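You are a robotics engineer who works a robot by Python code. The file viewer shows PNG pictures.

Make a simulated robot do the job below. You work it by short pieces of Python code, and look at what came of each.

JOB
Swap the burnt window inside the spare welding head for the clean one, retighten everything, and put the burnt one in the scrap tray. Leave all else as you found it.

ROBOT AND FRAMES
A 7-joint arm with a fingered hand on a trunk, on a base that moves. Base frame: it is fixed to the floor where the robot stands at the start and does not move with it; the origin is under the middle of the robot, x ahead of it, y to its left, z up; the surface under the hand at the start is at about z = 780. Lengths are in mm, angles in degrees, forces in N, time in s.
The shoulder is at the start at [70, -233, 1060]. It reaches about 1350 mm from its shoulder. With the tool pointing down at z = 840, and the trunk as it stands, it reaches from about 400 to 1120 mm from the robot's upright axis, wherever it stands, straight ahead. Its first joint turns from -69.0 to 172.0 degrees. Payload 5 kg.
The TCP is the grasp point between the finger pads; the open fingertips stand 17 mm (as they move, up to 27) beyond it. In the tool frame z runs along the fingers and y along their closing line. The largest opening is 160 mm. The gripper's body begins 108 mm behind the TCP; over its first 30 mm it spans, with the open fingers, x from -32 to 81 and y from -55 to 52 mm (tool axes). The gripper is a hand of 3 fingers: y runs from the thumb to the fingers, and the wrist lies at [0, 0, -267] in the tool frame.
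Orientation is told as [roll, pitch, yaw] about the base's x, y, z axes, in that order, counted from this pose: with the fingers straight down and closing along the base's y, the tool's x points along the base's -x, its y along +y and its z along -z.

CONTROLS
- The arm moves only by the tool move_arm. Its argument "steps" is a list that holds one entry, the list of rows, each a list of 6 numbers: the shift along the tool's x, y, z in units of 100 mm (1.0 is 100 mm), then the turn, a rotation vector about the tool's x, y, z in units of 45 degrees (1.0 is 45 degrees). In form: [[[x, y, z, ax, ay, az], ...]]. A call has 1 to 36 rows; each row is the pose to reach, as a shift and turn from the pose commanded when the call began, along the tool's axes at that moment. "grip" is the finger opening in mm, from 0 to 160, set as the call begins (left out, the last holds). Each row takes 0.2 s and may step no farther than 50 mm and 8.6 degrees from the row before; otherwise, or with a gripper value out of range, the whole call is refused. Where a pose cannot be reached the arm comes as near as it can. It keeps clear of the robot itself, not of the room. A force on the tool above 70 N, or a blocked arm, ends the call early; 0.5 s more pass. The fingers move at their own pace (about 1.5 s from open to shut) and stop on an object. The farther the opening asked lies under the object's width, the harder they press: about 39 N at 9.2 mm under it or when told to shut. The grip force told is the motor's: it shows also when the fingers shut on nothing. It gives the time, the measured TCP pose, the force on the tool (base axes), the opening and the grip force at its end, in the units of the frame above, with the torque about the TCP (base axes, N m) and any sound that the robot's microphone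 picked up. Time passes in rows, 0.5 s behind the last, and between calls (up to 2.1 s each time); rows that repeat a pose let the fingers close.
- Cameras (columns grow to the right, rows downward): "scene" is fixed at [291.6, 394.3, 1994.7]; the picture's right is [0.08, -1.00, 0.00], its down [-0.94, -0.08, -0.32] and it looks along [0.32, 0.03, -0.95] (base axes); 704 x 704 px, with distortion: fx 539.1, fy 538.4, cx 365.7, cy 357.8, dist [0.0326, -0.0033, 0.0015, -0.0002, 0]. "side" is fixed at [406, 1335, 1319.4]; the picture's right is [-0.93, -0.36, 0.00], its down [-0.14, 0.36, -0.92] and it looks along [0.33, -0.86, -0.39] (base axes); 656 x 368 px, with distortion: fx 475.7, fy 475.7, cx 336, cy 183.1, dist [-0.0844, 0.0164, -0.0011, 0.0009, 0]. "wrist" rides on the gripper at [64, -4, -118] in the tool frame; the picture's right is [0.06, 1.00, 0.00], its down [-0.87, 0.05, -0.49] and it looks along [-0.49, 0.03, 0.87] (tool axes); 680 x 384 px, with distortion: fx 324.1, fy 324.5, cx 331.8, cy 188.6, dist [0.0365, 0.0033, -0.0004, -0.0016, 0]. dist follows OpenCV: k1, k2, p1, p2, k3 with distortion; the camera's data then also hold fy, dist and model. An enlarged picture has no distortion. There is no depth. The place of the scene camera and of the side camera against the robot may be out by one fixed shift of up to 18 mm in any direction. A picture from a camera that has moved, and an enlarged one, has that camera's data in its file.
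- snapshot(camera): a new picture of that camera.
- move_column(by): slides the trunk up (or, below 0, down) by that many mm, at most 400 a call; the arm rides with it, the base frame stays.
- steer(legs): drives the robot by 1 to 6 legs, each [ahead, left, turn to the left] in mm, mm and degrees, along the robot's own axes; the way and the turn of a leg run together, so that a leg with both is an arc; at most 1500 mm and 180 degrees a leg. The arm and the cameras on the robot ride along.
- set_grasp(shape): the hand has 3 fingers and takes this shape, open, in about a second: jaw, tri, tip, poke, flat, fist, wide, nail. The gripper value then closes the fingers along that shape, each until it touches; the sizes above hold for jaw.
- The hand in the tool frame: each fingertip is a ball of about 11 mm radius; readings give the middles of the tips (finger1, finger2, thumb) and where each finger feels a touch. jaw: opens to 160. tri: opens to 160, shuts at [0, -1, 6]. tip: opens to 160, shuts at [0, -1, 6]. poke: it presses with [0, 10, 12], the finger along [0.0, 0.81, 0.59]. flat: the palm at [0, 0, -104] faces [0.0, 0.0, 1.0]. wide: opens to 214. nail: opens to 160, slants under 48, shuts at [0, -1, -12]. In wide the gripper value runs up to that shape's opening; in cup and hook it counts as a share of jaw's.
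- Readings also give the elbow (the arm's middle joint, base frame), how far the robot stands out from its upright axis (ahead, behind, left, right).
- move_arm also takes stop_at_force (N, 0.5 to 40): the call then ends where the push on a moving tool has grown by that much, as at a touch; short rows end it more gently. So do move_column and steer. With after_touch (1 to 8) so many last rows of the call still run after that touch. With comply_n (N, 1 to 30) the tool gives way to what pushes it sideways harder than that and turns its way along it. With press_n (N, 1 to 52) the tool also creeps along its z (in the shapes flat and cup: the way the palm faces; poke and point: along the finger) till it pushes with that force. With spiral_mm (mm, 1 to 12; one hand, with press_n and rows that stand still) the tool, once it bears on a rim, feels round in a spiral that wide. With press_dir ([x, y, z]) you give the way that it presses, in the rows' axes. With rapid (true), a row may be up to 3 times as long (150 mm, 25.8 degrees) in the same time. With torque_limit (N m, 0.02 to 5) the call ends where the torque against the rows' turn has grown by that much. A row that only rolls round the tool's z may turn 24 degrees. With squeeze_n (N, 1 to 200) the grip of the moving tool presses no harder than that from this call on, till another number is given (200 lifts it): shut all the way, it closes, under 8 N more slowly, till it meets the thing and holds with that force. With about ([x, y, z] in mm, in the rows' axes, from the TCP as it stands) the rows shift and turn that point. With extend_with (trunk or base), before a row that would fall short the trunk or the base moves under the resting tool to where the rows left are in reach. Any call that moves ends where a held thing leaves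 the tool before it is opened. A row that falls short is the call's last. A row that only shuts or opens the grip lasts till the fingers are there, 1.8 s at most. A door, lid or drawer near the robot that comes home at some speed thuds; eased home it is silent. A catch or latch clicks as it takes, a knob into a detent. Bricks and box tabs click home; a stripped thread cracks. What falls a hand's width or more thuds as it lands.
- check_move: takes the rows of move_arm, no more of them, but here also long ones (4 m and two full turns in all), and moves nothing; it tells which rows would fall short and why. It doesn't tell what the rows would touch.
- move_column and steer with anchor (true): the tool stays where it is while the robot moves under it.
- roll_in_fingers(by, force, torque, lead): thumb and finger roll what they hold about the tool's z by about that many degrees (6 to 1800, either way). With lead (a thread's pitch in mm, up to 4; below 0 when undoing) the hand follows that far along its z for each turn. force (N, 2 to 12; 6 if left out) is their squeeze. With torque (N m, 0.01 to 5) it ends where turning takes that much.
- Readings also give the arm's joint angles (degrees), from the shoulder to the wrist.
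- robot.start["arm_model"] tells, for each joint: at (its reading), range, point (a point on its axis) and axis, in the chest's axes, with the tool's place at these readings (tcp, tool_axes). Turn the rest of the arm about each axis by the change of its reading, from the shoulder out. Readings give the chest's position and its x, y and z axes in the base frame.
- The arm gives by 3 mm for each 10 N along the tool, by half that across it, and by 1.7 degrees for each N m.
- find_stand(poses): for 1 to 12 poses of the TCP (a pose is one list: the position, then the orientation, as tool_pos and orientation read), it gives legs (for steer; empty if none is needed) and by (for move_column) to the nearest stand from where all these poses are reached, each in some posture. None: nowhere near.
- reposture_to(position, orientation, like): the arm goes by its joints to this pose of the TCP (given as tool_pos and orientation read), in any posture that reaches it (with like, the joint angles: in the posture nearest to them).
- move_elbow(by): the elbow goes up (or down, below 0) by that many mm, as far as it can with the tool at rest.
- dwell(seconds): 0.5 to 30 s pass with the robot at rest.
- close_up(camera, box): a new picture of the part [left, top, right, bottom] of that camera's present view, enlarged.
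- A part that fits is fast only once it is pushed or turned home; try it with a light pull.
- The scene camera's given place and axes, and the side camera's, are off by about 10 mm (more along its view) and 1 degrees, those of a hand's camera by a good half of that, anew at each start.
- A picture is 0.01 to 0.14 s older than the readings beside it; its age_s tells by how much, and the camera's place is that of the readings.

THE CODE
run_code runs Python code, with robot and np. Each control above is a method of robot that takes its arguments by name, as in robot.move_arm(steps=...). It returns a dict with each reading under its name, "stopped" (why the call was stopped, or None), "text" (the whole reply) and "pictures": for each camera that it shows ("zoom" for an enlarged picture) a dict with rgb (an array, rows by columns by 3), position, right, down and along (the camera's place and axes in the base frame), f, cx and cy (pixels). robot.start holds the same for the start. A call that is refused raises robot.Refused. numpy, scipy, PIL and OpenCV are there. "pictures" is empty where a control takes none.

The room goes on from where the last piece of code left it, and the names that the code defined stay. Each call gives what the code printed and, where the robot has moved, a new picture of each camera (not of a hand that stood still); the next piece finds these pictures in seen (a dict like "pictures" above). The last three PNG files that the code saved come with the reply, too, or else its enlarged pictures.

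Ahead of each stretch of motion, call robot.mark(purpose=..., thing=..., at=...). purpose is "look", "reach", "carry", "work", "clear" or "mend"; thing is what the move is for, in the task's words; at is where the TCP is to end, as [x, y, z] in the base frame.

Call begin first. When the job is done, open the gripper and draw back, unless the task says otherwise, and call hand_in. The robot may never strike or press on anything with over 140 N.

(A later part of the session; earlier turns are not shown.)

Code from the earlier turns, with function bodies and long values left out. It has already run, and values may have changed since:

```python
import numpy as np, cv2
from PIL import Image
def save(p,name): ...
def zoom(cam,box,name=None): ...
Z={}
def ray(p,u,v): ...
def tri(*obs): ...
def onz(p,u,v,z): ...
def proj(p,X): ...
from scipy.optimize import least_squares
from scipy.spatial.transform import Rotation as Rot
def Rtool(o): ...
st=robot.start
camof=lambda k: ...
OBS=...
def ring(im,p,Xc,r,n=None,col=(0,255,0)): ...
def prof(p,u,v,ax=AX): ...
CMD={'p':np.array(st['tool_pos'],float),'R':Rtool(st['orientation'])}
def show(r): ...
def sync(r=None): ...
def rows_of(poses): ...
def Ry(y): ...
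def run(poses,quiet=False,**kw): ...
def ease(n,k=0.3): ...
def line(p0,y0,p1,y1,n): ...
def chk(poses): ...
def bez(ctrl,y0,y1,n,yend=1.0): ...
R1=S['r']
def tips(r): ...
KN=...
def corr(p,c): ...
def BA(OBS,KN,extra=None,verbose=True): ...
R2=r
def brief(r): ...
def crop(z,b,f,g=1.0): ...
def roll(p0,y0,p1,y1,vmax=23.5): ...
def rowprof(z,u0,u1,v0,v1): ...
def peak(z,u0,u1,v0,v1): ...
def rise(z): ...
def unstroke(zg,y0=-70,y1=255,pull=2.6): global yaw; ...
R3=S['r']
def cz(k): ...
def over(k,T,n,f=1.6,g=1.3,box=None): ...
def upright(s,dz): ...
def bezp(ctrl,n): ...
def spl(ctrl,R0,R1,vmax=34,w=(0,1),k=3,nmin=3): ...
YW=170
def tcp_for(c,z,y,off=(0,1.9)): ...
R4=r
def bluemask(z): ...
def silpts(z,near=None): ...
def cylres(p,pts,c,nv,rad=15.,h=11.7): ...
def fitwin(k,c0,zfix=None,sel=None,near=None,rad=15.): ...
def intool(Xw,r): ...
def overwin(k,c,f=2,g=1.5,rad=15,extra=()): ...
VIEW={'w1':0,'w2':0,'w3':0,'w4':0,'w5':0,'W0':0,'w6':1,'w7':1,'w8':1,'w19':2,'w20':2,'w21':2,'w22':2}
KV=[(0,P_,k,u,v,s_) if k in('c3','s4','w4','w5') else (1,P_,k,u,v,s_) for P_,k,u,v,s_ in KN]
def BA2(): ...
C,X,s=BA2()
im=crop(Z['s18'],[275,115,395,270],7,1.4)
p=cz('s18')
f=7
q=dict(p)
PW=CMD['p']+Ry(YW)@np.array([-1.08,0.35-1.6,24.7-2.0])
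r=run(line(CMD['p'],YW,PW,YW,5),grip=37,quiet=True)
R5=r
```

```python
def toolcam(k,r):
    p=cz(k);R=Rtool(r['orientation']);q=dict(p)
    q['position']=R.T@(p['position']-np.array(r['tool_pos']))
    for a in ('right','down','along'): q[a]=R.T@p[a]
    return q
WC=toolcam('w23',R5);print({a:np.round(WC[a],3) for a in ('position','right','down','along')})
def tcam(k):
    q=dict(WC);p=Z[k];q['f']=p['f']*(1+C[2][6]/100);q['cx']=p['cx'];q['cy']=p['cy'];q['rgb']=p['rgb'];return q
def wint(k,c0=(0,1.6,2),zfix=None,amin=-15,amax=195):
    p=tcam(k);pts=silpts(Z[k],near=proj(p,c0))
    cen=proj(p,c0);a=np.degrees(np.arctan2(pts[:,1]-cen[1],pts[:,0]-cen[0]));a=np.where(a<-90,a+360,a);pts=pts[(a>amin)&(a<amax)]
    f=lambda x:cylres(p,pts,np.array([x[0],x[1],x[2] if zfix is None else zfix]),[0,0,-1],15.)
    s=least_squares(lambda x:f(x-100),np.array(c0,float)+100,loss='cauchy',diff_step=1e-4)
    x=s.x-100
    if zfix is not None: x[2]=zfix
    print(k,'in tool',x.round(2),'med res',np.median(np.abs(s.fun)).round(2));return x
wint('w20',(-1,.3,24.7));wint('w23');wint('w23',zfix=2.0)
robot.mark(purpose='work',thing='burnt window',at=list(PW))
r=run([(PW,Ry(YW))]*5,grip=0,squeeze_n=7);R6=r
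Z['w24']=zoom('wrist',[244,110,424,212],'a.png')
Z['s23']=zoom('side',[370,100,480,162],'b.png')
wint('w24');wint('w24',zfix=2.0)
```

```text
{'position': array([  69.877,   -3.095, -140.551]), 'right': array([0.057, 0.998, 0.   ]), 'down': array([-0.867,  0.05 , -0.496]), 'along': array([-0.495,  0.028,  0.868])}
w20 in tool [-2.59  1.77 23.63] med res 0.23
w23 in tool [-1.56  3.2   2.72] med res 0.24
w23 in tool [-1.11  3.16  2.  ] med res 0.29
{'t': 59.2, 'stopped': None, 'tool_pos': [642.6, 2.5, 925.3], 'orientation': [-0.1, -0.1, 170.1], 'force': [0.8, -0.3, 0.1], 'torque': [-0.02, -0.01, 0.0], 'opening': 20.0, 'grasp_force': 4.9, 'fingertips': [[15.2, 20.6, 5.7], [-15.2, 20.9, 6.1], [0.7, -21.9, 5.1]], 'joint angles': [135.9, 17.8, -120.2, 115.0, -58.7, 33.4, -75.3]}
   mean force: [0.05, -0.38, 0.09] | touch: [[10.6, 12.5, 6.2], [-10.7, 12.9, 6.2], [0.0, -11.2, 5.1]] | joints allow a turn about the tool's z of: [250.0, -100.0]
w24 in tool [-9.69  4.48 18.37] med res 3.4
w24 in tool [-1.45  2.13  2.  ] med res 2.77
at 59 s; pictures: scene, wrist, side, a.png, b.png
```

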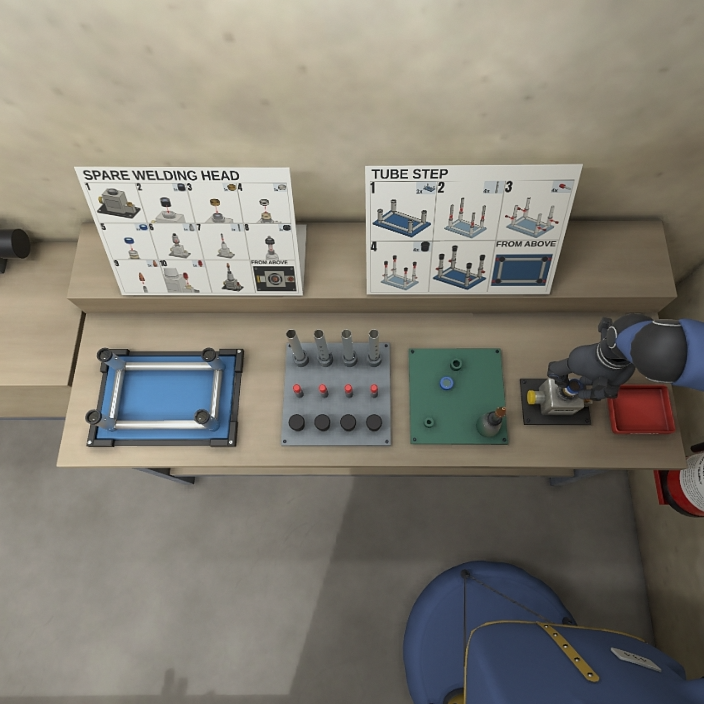

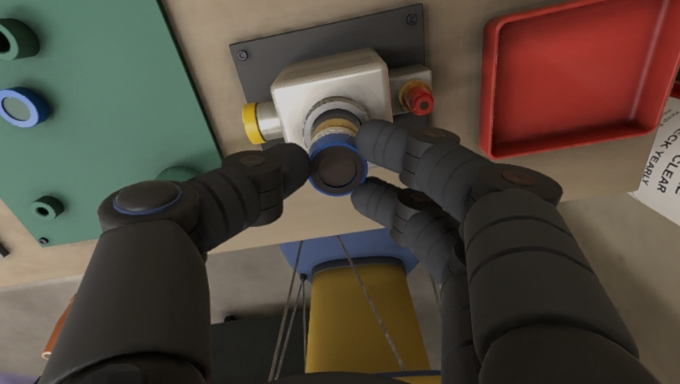

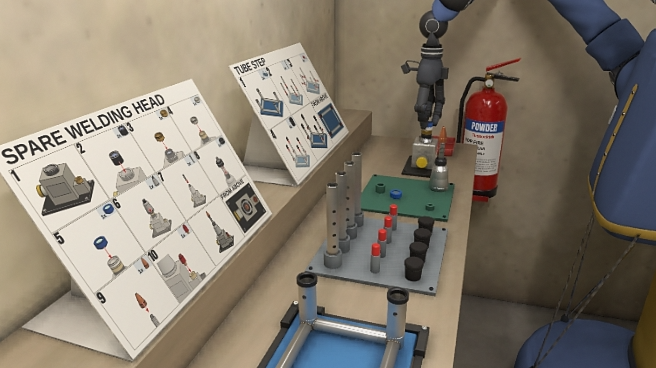

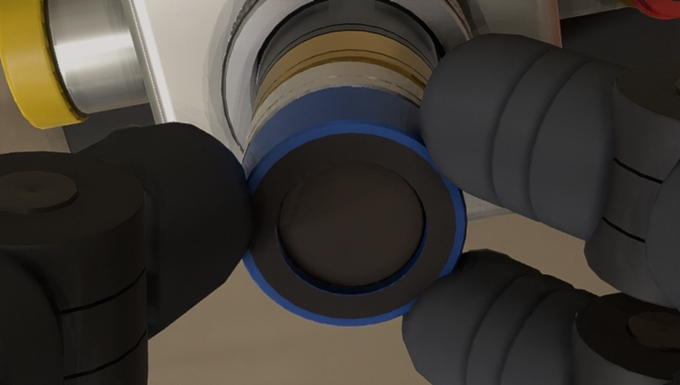

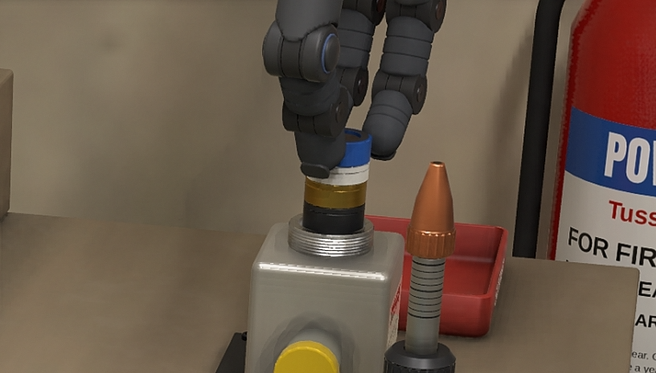

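```python
for i in range(2):
    rr=robot.close_up(camera='wrist',box=[244,110,424,212]);p=rr['pictures']['zoom']
    print(rr.get('tool_pos'),rr.get('orientation'),p['position'],p['along'],list(rr.keys()))
for k,rr in (('w1',st),('w7',R1),('w9',R2),('w16',R3),('w20',R4),('w23',R5),('w24',R6)):
    R=Rtool(rr['orientation']);print(k,(R.T@(Z[k]['position']-rr['tool_pos'])).round(1),(R.T@Z[k]['along']).round(4),Z[k]['position'])
```

```text
None None [ 705.8   -6.2 1045. ] [-0.4916  0.0561 -0.869 ] ['stopped', 'text', '3.79 times; it has an f, cx and cy of its own', 'pictures']
None None [ 705.8   -6.2 1045. ] [-0.4916  0.0561 -0.869 ] ['stopped', 'text', '3.79 times; it has an f, cx and cy of its own', 'pictures']
w1 [  62.1   -4.2 -116.4] [-0.4907  0.0305  0.8708] [ 631.    26.9 1178.9]
w7 [  64.1   -4.  -115.4] [-0.4897  0.0313  0.8713] [ 622.3   60.7 1105.5]
w9 [  62.7   -1.5 -118.4] [-0.4915  0.0317  0.8704] [ 621.3   58.1 1052.8]
w16 [  63.5   -2.2 -117.5] [-0.4917  0.0309  0.8702] [ 656.7   61.1 1074.4]
w20 [  64.1   -4.  -117.9] [-0.4905  0.0307  0.8709] [ 706.2   -7.  1065.3]
w23 [  63.5   -2.5 -119.8] [-0.4924  0.0306  0.8698] [ 705.8   -6.3 1045.4]
w24 [  63.5   -2.5 -119.8] [-0.4924  0.0308  0.8698] [ 705.8   -6.2 1045. ]
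at 59 s; pictures: 118_zoom.png, 119_zoom.png
```

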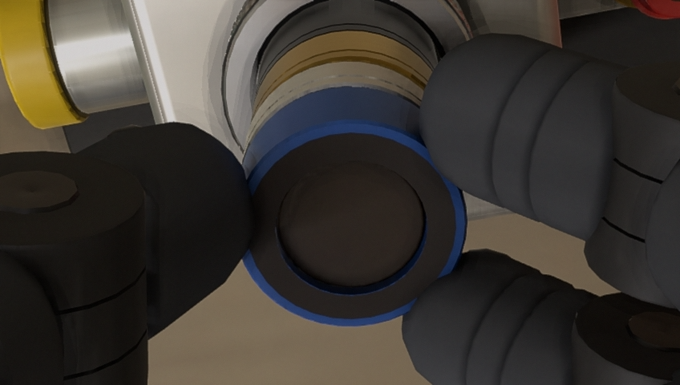

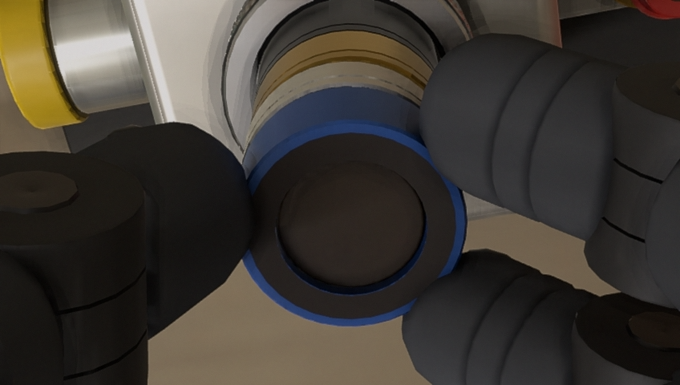

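```python
nom=dict(position=np.array([63.4,-3.3,-117.7]),right=np.array([0.0614,0.9981,0.0]),along=np.array([-0.4911,0.031,0.8705]),f=1.,cx=0,cy=0)
nom['along']/=np.linalg.norm(nom['along']);nom['right']-=nom['along']*(nom['right']@nom['along']);nom['right']/=np.linalg.norm(nom['right']);nom['down']=np.cross(nom['along'],nom['right'])
R_=Rtool(R4['orientation']);print(R_.T@Z['w20']['right'],R_.T@Z['w20']['down'],nom['right'],nom['down'])
WC=corr(nom,C[2]);print(WC['position'])
REF=wint('w23')
PARK=np.array([678.,160.])
g=np.array([*PARK,813.])
P=[(PW+[0,0,2],Ry(YW)),(PW+[0,0,6],Ry(YW))]+spl([PW+[0,0,6],PW+[0,0,26],[655,60,955],[*PARK,930],[*PARK,860],g],Ry(YW),Ry(YW))
print(np.round([q[0] for q in P]))
robot.mark(purpose='carry',thing='burnt window',at=[*PARK,806.5])
r=run(P);R7=r
Z['w25']=zoom('wrist',[244,110,424,212],'a.png')
Z['s24']=zoom('side',[360,115,480,205],'b.png')
Z['s25']=zoom('side',[370,100,480,162],'c.png')
```

```text
[ 0.06096158  0.99817935 -0.00085494] [-0.86929911  0.05270957 -0.49146132] [ 0.06178764  0.99808908 -0.00068564] [-0.8688967   0.05345182 -0.492099  ]
[  69.69981051   -3.88749576 -138.45373308]
w23 in tool [-1.45  2.46  4.85] med res 0.23
[[641.   2. 927.]
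 [641.   2. 931.]
 [642.   4. 940.]
 [646.  21. 949.]
 [653.  50. 951.]
 [659.  79. 948.]
 [666. 108. 940.]
 [672. 134. 926.]
 [676. 152. 902.]
 [678. 158. 872.]
 [678. 160. 842.]
 [678. 160. 823.]
 [678. 160. 813.]]
{'t': 62.3, 'stopped': None, 'tool_pos': [678.5, 158.8, 813.9], 'orientation': [0.0, -0.1, 170.1], 'force': [0.4, 0.4, -0.7], 'torque': [0.01, 0.03, 0.0], 'opening': 20.1, 'grasp_force': 7.4, 'fingertips': [[15.2, 20.6, 5.7], [-14.9, 20.7, 5.7], [0.7, -21.9, 5.1]], 'joint angles': [124.5, 1.4, -120.0, 101.8, -54.9, 28.1, -70.1]}
   touch: [[9.9, 12.8, 5.7], [-11.4, 12.3, 6.3], [0.2, -11.6, 5.3]] | joints allow a turn about the tool's z of: [250.0, -110.0]
at 62 s; pictures: scene, wrist, side, a.png, b.png, c.png
```

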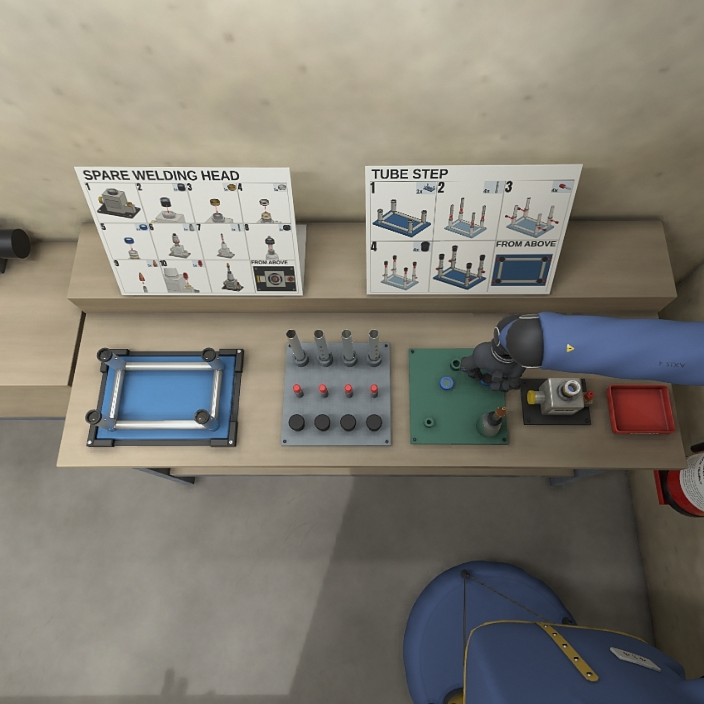

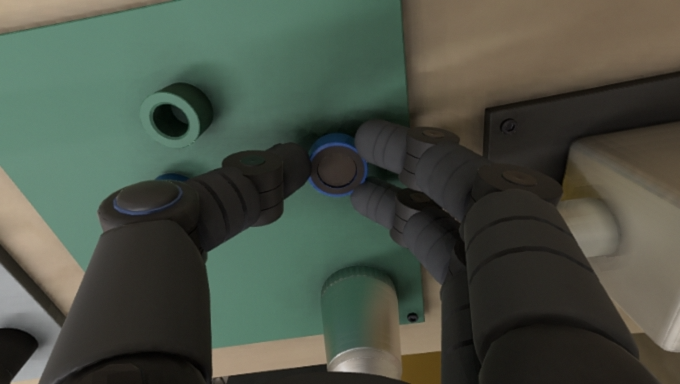

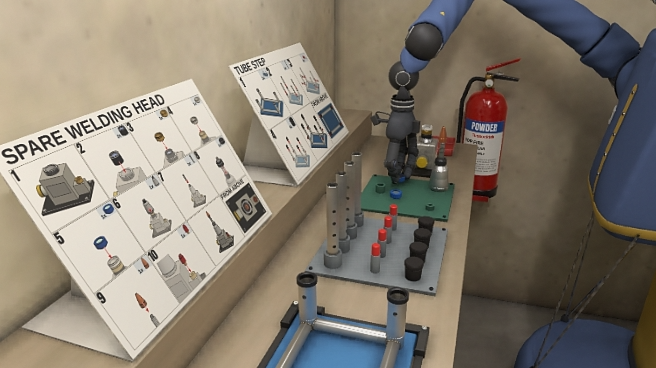

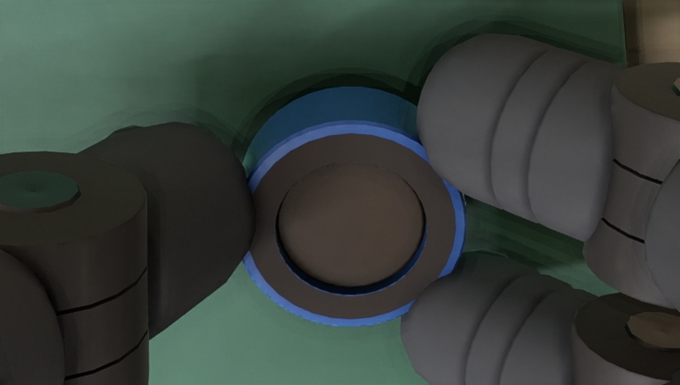

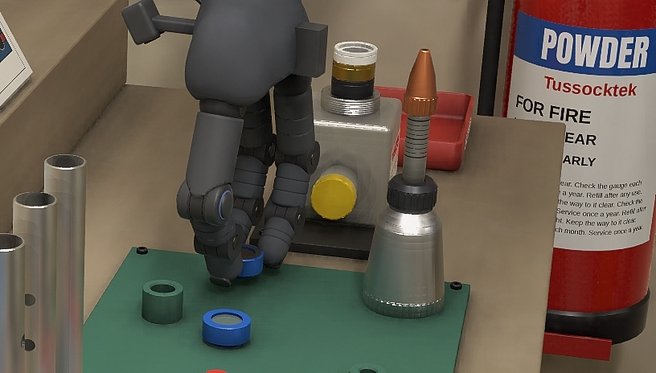

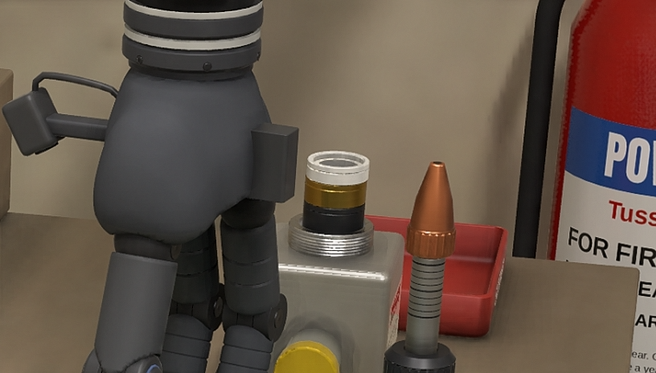

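```python
Z['c8']=zoom('scene',[520,340,630,440],'b.png')
p=CMD['p'].copy()
r=run([(p-[0,0,d],Ry(YW)) for d in (3,5,6.5,8,9.5,11)],stop_at_force=2.5);R8=r
Z['w26']=zoom('wrist',[244,110,424,212],'a.png');print(Z['w26']['position'])
```

```text
{'t': 63.9, 'stopped': "stopped in row 6: the force on the tool changed by as much as was asked; the commanded pose now lies on the row's line, as far along as the tool got", 'tool_pos': [678.4, 160.0, 807.1], 'orientation': [-0.1, -0.1, 170.1], 'force': [0.2, -0.8, 1.0], 'torque': [-0.01, -0.02, -0.03], 'opening': 20.1, 'grasp_force': 7.4, 'fingertips': [[15.2, 20.6, 5.7], [-14.9, 20.7, 5.7], [0.7, -21.9, 5.1]], 'joint angles': [124.0, 1.4, -120.1, 101.9, -54.8, 27.5, -70.0]}
   touch: [[9.8, 13.5, 6.3], [-10.7, 13.1, 7.3], [-0.1, -12.4, 4.8]] | joints allow a turn about the tool's z of: [250.0, -110.0] | stopped in row 6: the force on the tool changed by as much as was asked; the commanded pose now lies on the row's line, as far along as the tool got
[742.6 153.9 923.9]
at 64 s; pictures: scene, wrist, side, b.png, a.png
```

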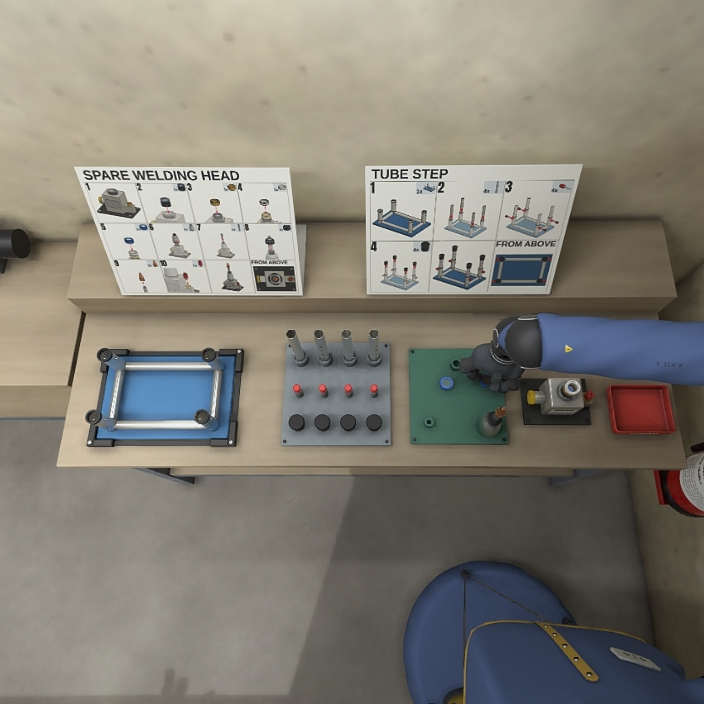

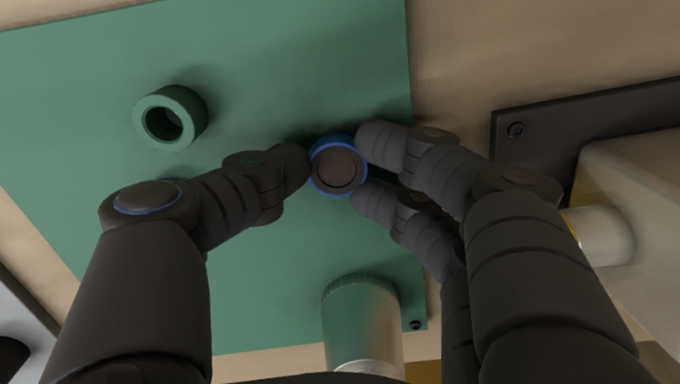

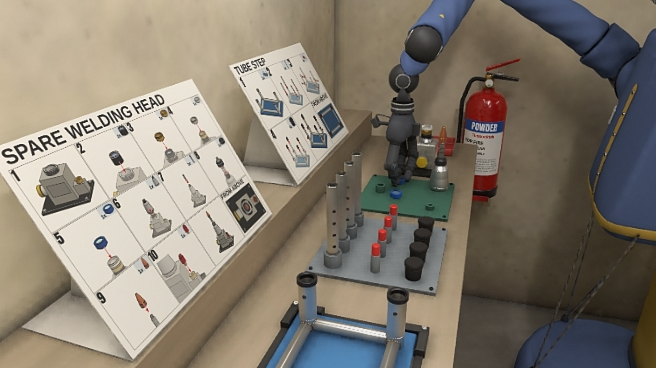

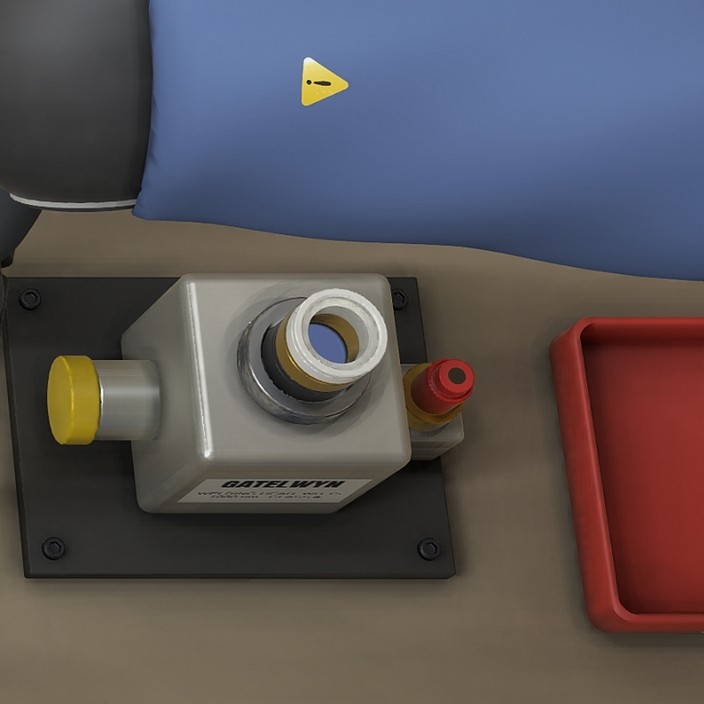

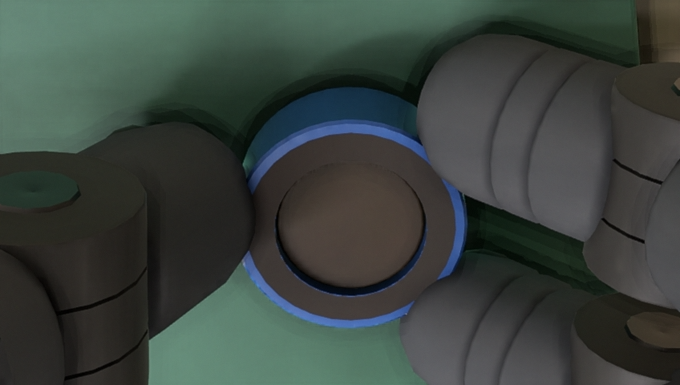

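```python
CMD['p']=np.array([678.3,159.7,806.7])
p=CMD['p'].copy()
robot.mark(purpose='clear',thing='burnt window',at=list(p+[0,0,28]))
r=run([(p+[0,0,.3],Ry(YW))]*2,grip=38,quiet=True);brief(r)
g=np.array([663.2,251.5,826.])
robot.mark(purpose='reach',thing='clean window',at=[663.2,251.5,807])
P=spl([CMD['p'],p+[0,0,25],p+[-2,10,36],g+[2,-15,16],g],Ry(YW),Ry(YW),vmax=26)
print(np.round([q[0] for q in P]))
r=run(P);R9=r
Z['w27']=zoom('wrist',[244,95,424,197],'a.png');wint('w27',(-1.4,2.4,24))
```

```text
64.8 None [678.4, 160.0, 807.2] [-0.1, -0.1, 170.1] F [-0.5, 0.9, 0.8] T [0.04, 0.01, -0.04] op 32.0 0.1 
[[678. 160. 815.]
 [677. 165. 832.]
 [674. 185. 840.]
 [670. 207. 841.]
 [666. 230. 838.]
 [664. 245. 831.]
 [663. 252. 826.]]
{'t': 66.8, 'stopped': None, 'tool_pos': [662.8, 252.0, 826.0], 'orientation': [0.0, 0.2, 170.0], 'force': [-0.8, -0.6, -0.2], 'torque': [-0.02, -0.01, -0.01], 'opening': 37.7, 'grasp_force': 0.1, 'fingertips': [[15.5, 28.0, 5.9], [-13.9, 29.4, 5.6], [0.2, -31.1, 4.4]], 'joint angles': [124.3, -6.6, -116.8, 95.1, -56.3, 30.9, -67.1]}
   joints allow a turn about the tool's z of: [240.0, -110.0]
w27 in tool [-0.63  1.9  20.94] med res 0.23
at 67 s; pictures: scene, wrist, side, a.png
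```

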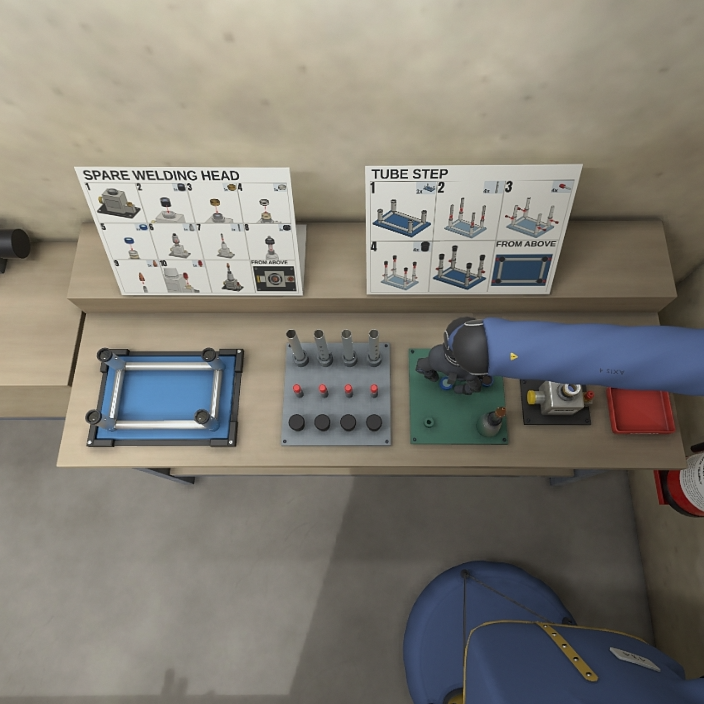

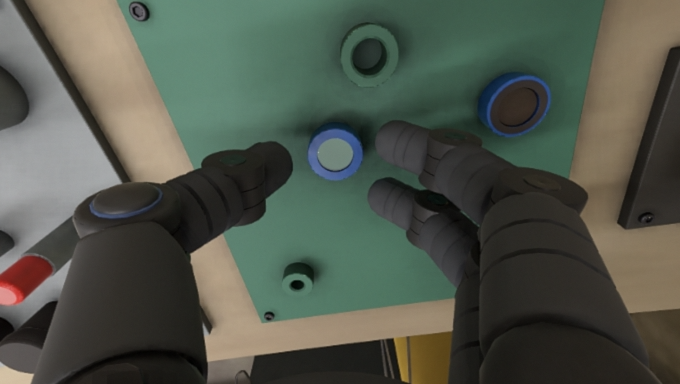

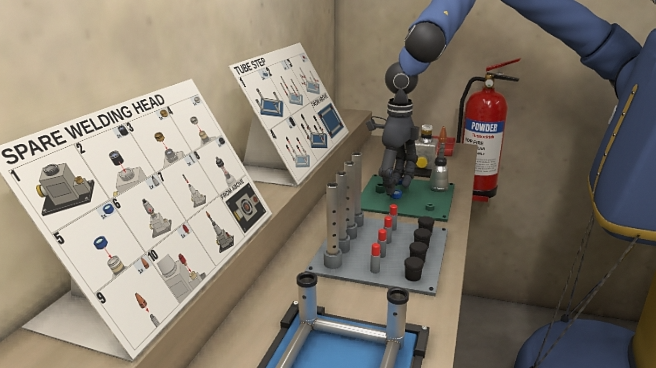

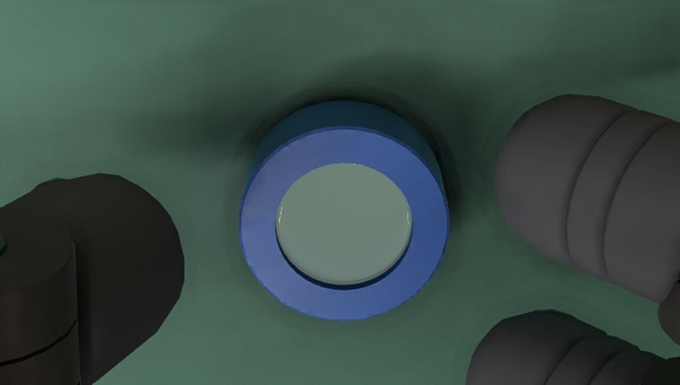

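```python
PC=CMD['p']+Ry(YW)@np.array([-0.4,-0.7,19.0]);print(PC)
r=run(line(CMD['p'],YW,PC,YW,5),quiet=True);brief(r)
robot.mark(purpose='work',thing='clean window',at=list(PC))
r=run([(PC,Ry(YW))]*5,grip=0,squeeze_n=7);R10=r
Z['w28']=zoom('wrist',[244,110,424,212],'a.png')
```

```text
[662.92763062 252.2588247  807.        ]
67.9 None [663.7, 253.3, 807.4] [0.0, 0.1, 170.0] F [-0.1, -0.8, 0.3] T [-0.01, 0.01, 0.02] op 37.7 0.0 
{'t': 69.9, 'stopped': None, 'tool_pos': [663.5, 252.8, 807.1], 'orientation': [-0.1, 0.1, 170.0], 'force': [-0.6, -0.5, 1.5], 'torque': [-0.01, -0.01, 0.02], 'opening': 19.9, 'grasp_force': 5.8, 'fingertips': [[14.4, 20.6, 6.5], [-14.7, 22.4, 5.9], [-0.3, -21.4, 4.7]], 'joint angles': [123.0, -6.9, -117.3, 95.1, -55.8, 29.5, -66.9]}
   mean force: [0.23, 0.11, 0.64] | touch: [[9.8, 14.7, 6.3], [-10.7, 15.3, 5.9], [-1.2, -12.2, 6.9]] | joints allow a turn about the tool's z of: [240.0, -110.0]
at 70 s; pictures: scene, wrist, side, a.png
```

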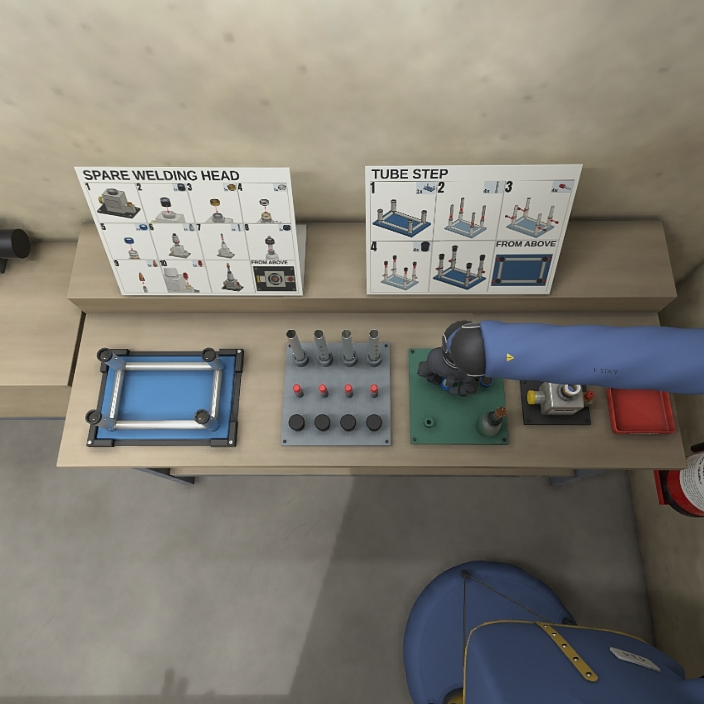

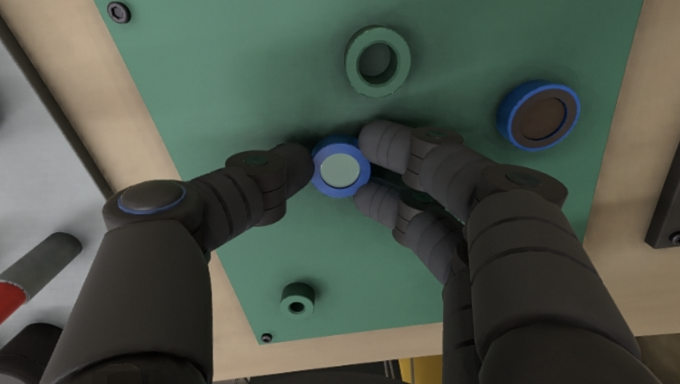

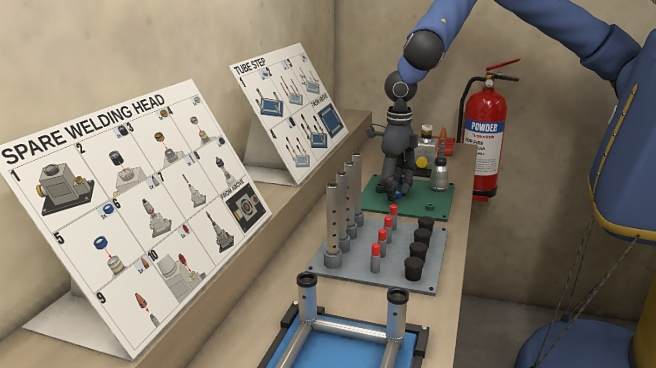

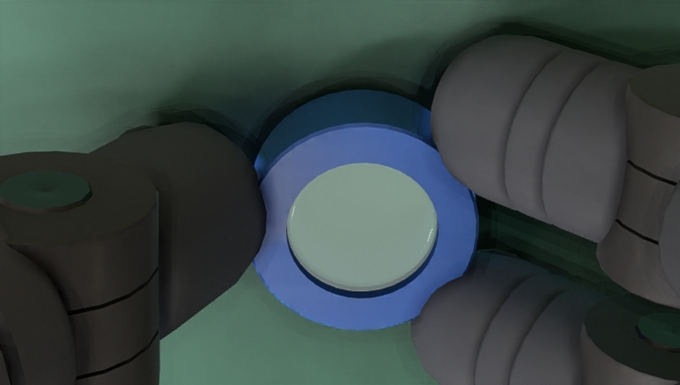

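```python
PS=PW+Ry(YW)@np.array([0.6,-1.3,0]);g=PS+[0,0,9];print(PS)
P=[(PC+[0,0,4],Ry(YW))]+spl([PC+[0,0,4],PC+[0,0,60],[662,200,930],[655,80,962],[*g[:2],960],g],Ry(YW),Ry(YW))
print(np.round([q[0] for q in P]))
robot.mark(purpose='carry',thing='clean window',at=list(PS))
r=run(P);R11=r
Z['w29']=zoom('wrist',[244,90,424,192],'a.png')
Z['w30']=zoom('wrist',[244,110,424,212])
Z['s26']=zoom('side',[370,100,480,162],'b.png')
Z['c9']=zoom('scene',[520,340,630,440],'c.png')
```

```text
[642.17009513   2.9946109  925.1       ]
[[663. 252. 811.]
 [663. 252. 821.]
 [663. 249. 841.]
 [663. 240. 870.]
 [662. 222. 896.]
 [661. 199. 916.]
 [660. 172. 931.]
 [658. 143. 943.]
 [656. 113. 951.]
 [653.  82. 956.]
 [649.  51. 958.]
 [645.  21. 955.]
 [643.   5. 944.]
 [642.   3. 934.]]
{'t': 73.2, 'stopped': None, 'tool_pos': [642.4, 4.5, 935.9], 'orientation': [-0.1, 0.1, 170.0], 'force': [-0.5, -0.8, -0.2], 'torque': [-0.01, 0.03, 0.0], 'opening': 19.7, 'grasp_force': 7.8, 'fingertips': [[14.8, 22.1, 5.5], [-14.3, 22.4, 7.3], [0.1, -20.4, 5.3]], 'joint angles': [135.7, 17.9, -119.0, 114.4, -60.2, 33.6, -75.7]}
   touch: [[9.6, 14.8, 5.7], [-11.0, 15.5, 6.0], [0.0, -9.7, 4.9]] | joints allow a turn about the tool's z of: [250.0, -100.0]
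at 73 s; pictures: scene, wrist, side, a.png, b.png, c.png
```

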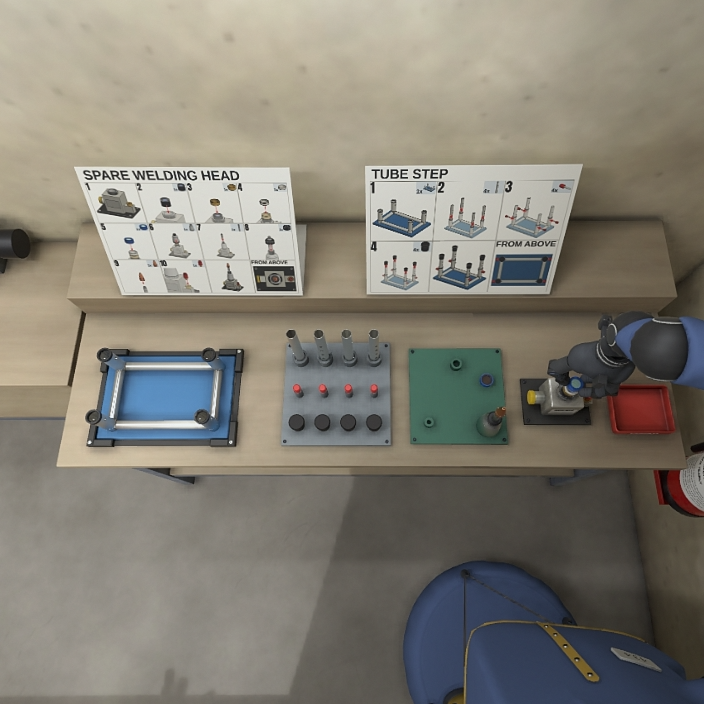

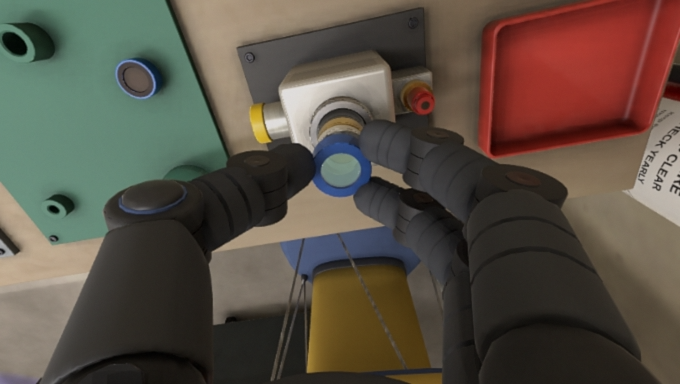

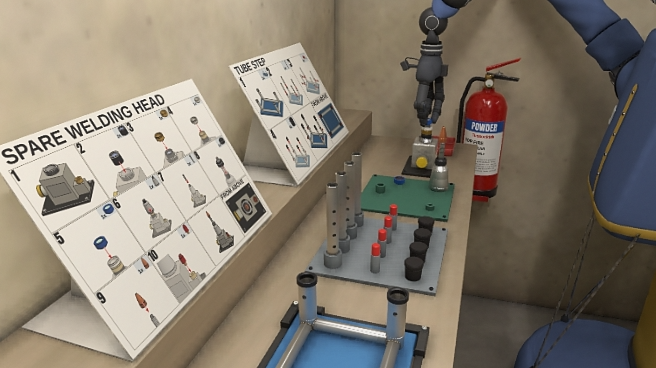

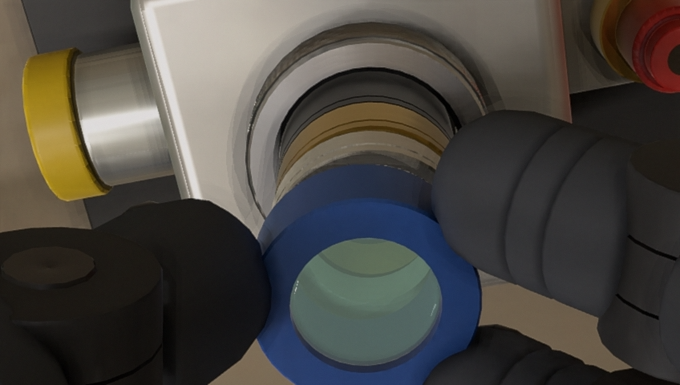

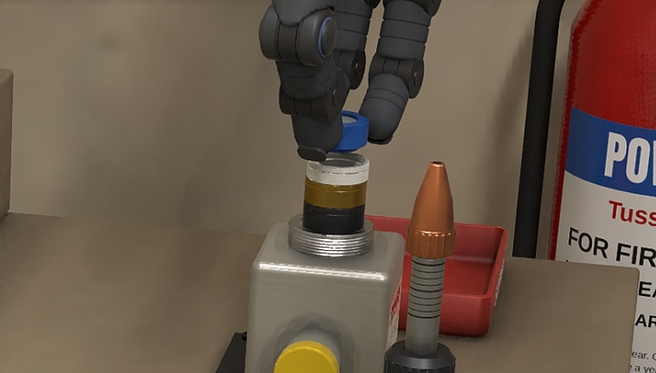

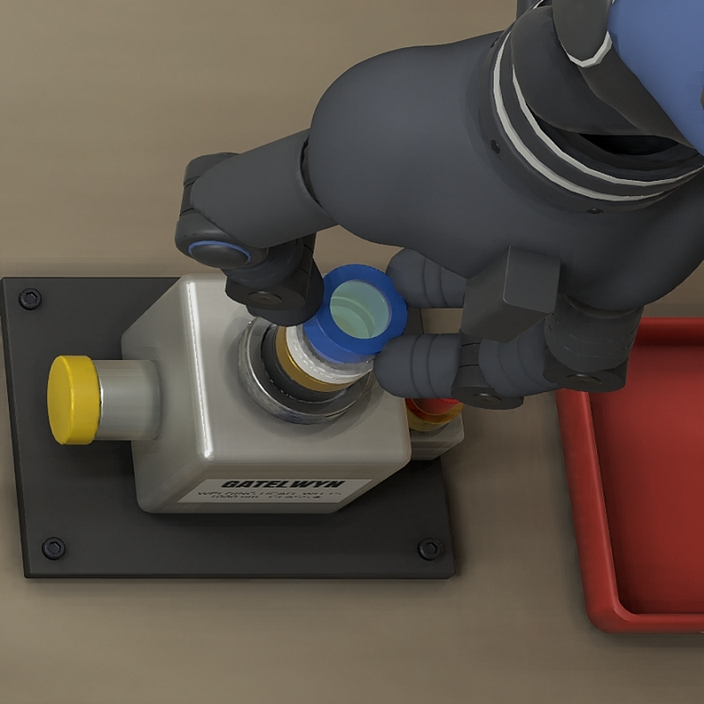

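```python
Image.fromarray(np.hstack([crop(Z[k],[265,250,415,400],4,1.3) for k in ('c7','c9')])).save('a.png')
Image.fromarray(np.hstack([crop(Z[k],[295,100,385,215],7,1.4) for k in ('s18','s26')])).save('b.png')
def hole(k,seed,thr):
    a=Z[k]['rgb'].astype(float);m=thr(a).astype(np.uint8)
    m=cv2.morphologyEx(m,cv2.MORPH_OPEN,np.ones((3,3),np.uint8))
    nlab,lab=cv2.connectedComponents(m);mm=(lab==lab[seed[1],seed[0]]).astype(np.uint8)
    c=max(cv2.findContours(mm,cv2.RETR_EXTERNAL,cv2.CHAIN_APPROX_NONE)[0],key=len);e=cv2.fitEllipse(c);print(k,np.round(e[0],2),np.round(e[1],1));return e
nb=lambda a:~((a[...,2]>1.3*a[...,0])&(a[...,2]>1.15*a[...,1]))
hole('c7',(353,322),nb);hole('c9',(360,309),nb);hole('w30',(365,228),nb);hole('w23',(349,226),nb)
```

```text
c7 [354.11 322.68] [73.9 84.8]
c9 [358.95 309.41] [52.3 62.1]
w30 [364.81 226.02] [126.4 149.5]
w23 [348.43 224.62] [183.8 205.4]
at 73 s; pictures: a.png, b.png
```

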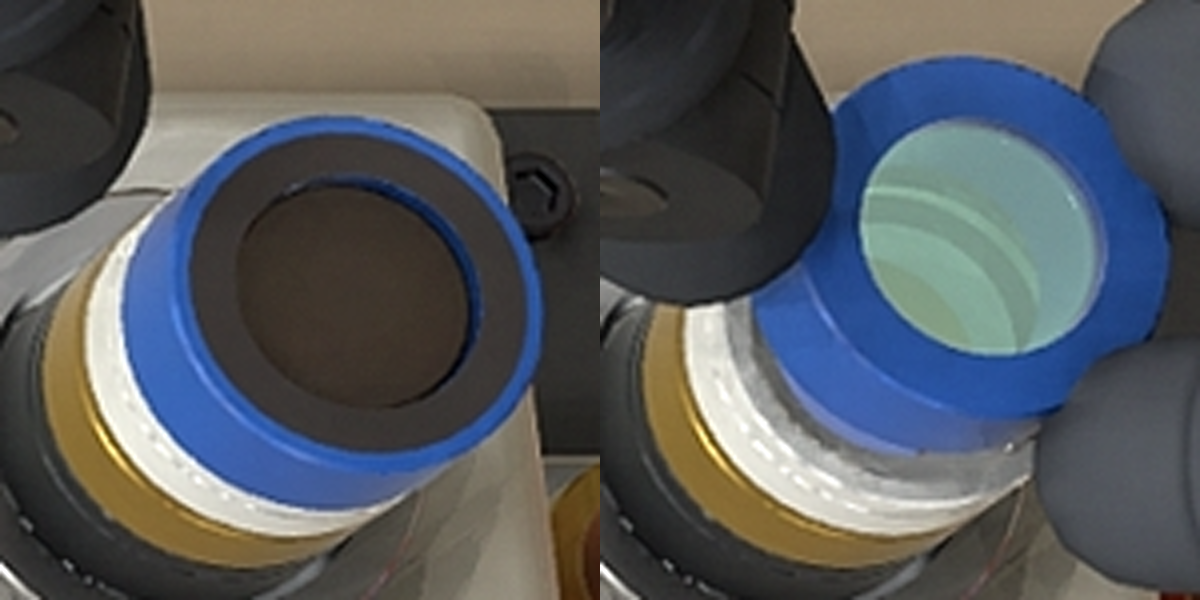

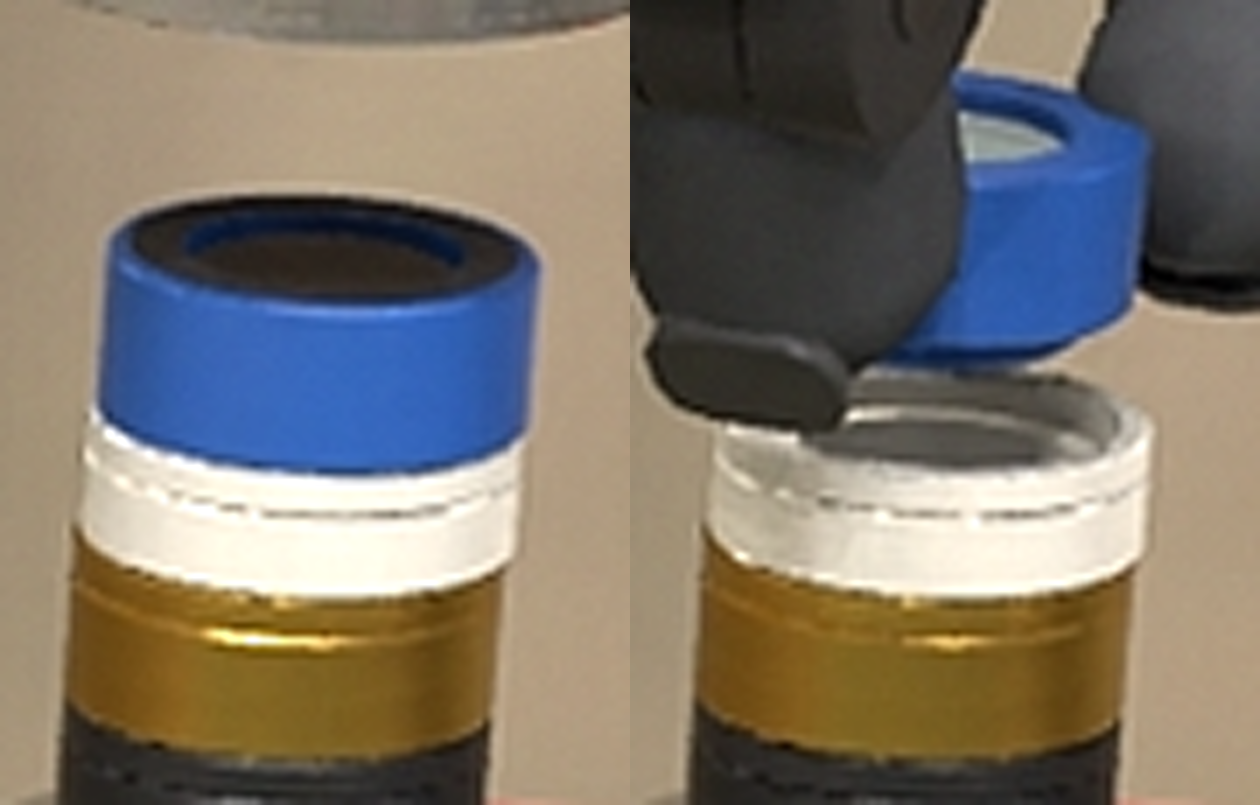

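```python
a,e1=tri((cz('c7'),354.11,322.68),(cz('s18'),341,135.5))
b,e2=tri((cz('c9'),358.95,309.41),(cz('s26'),341-3.3,135.5-17.1))
print(a,e1,b,e2,b-a)
Image.fromarray(crop(Z['c8'],[265,260,415,410],6,1.2)).save('a.png')
print(onz(cz('c7'),354.11,322.68,a[2]))
for nm,z,uv in (('white top',a[2]-12,(343.2,331.5)),): print(nm,onz(cz('c8'),*uv,z))
Image.fromarray(crop(Z['w29'],[230,0,500,260],4,1.8)).save('b.png')
```

```text
[640.7  -0.1 922.8] [0.0, 0.0] [642.6   1.3 931.5] [0.1, 0.1] [1.9 1.4 8.7]
[640.7  -0.1 922.8]
white top [641.3  -0.8 910.8]
at 73 s; pictures: a.png, b.png
```

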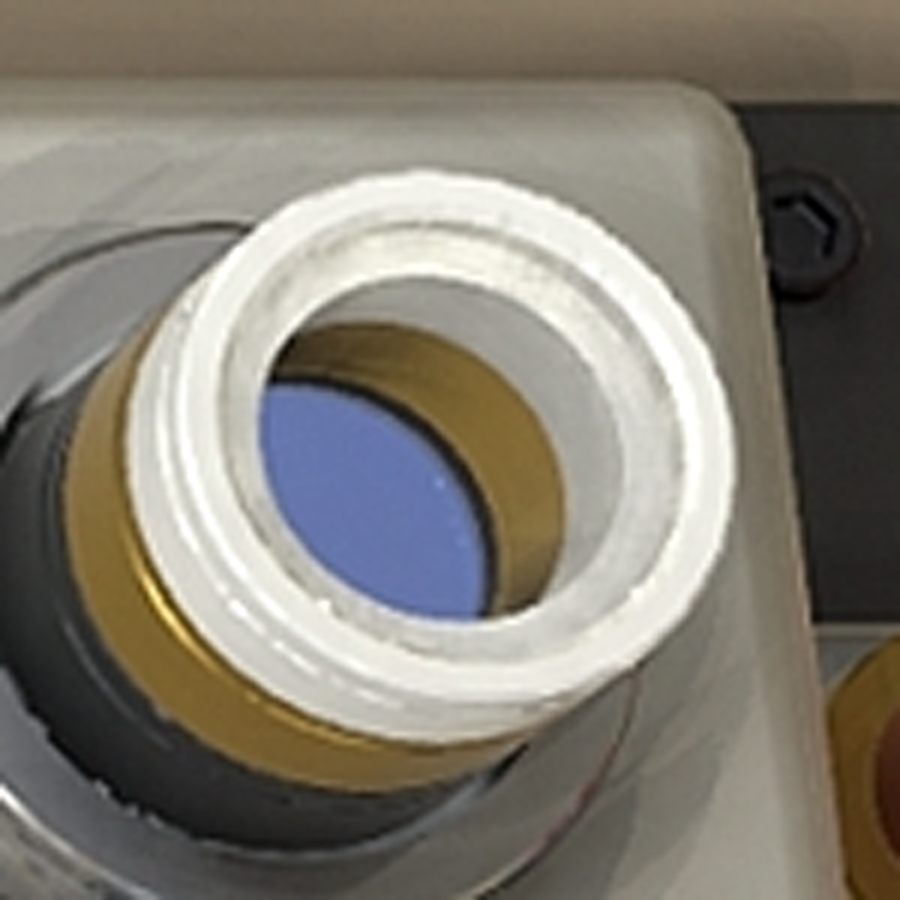

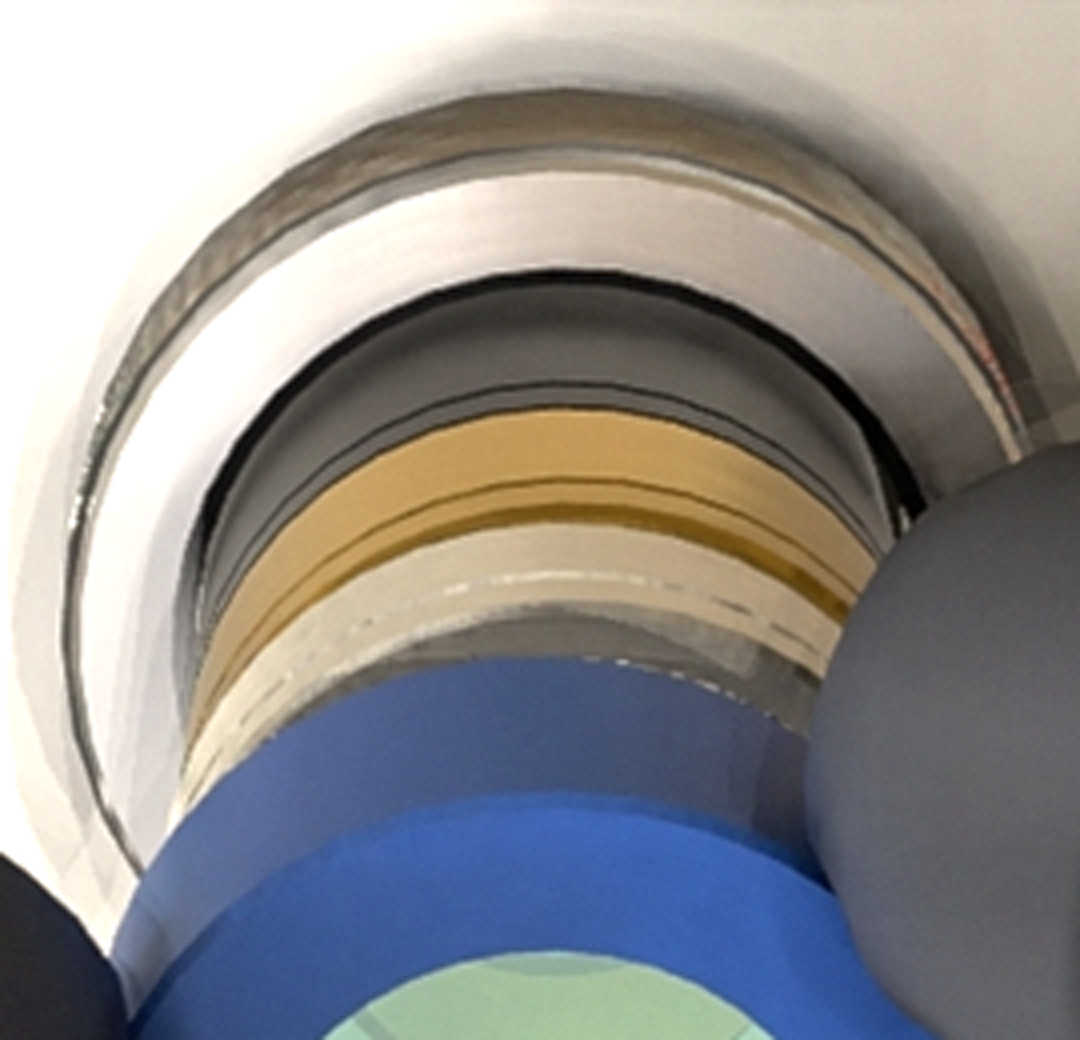

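```python
p=CMD['p'].copy();q=p+[-1.5,-1.5,-3.5]
r=run([(p+[-1.0,-1.0,-1.5],Ry(YW)),(q,Ry(YW))],quiet=True);brief(r)
Z['s27']=zoom('side',[370,100,480,162]);Z['c10']=zoom('scene',[520,340,630,440]);Z['w31']=zoom('wrist',[244,90,424,192])
e=hole('c10',(357,314),nb)
Image.fromarray(np.hstack([crop(Z[k],[295,100,385,215],7,1.4) for k in ('s18','s27')])).save('a.png')
Image.fromarray(crop(Z['w31'],[230,0,500,260],4,1.8)).save('b.png')
print(onz(cz('c10'),*e[0],928.0))
```

```text
73.9 None [640.2, 2.6, 931.0] [-0.1, 0.1, 170.0] F [-0.7, 0.3, 0.0] T [0.01, 0.02, 0.02] op 19.5 7.0 
c10 [361.92 322.3 ] [52.9 62. ]
[639.4  -0.8 928. ]
at 74 s; pictures: scene, wrist, side, a.png, b.png
```

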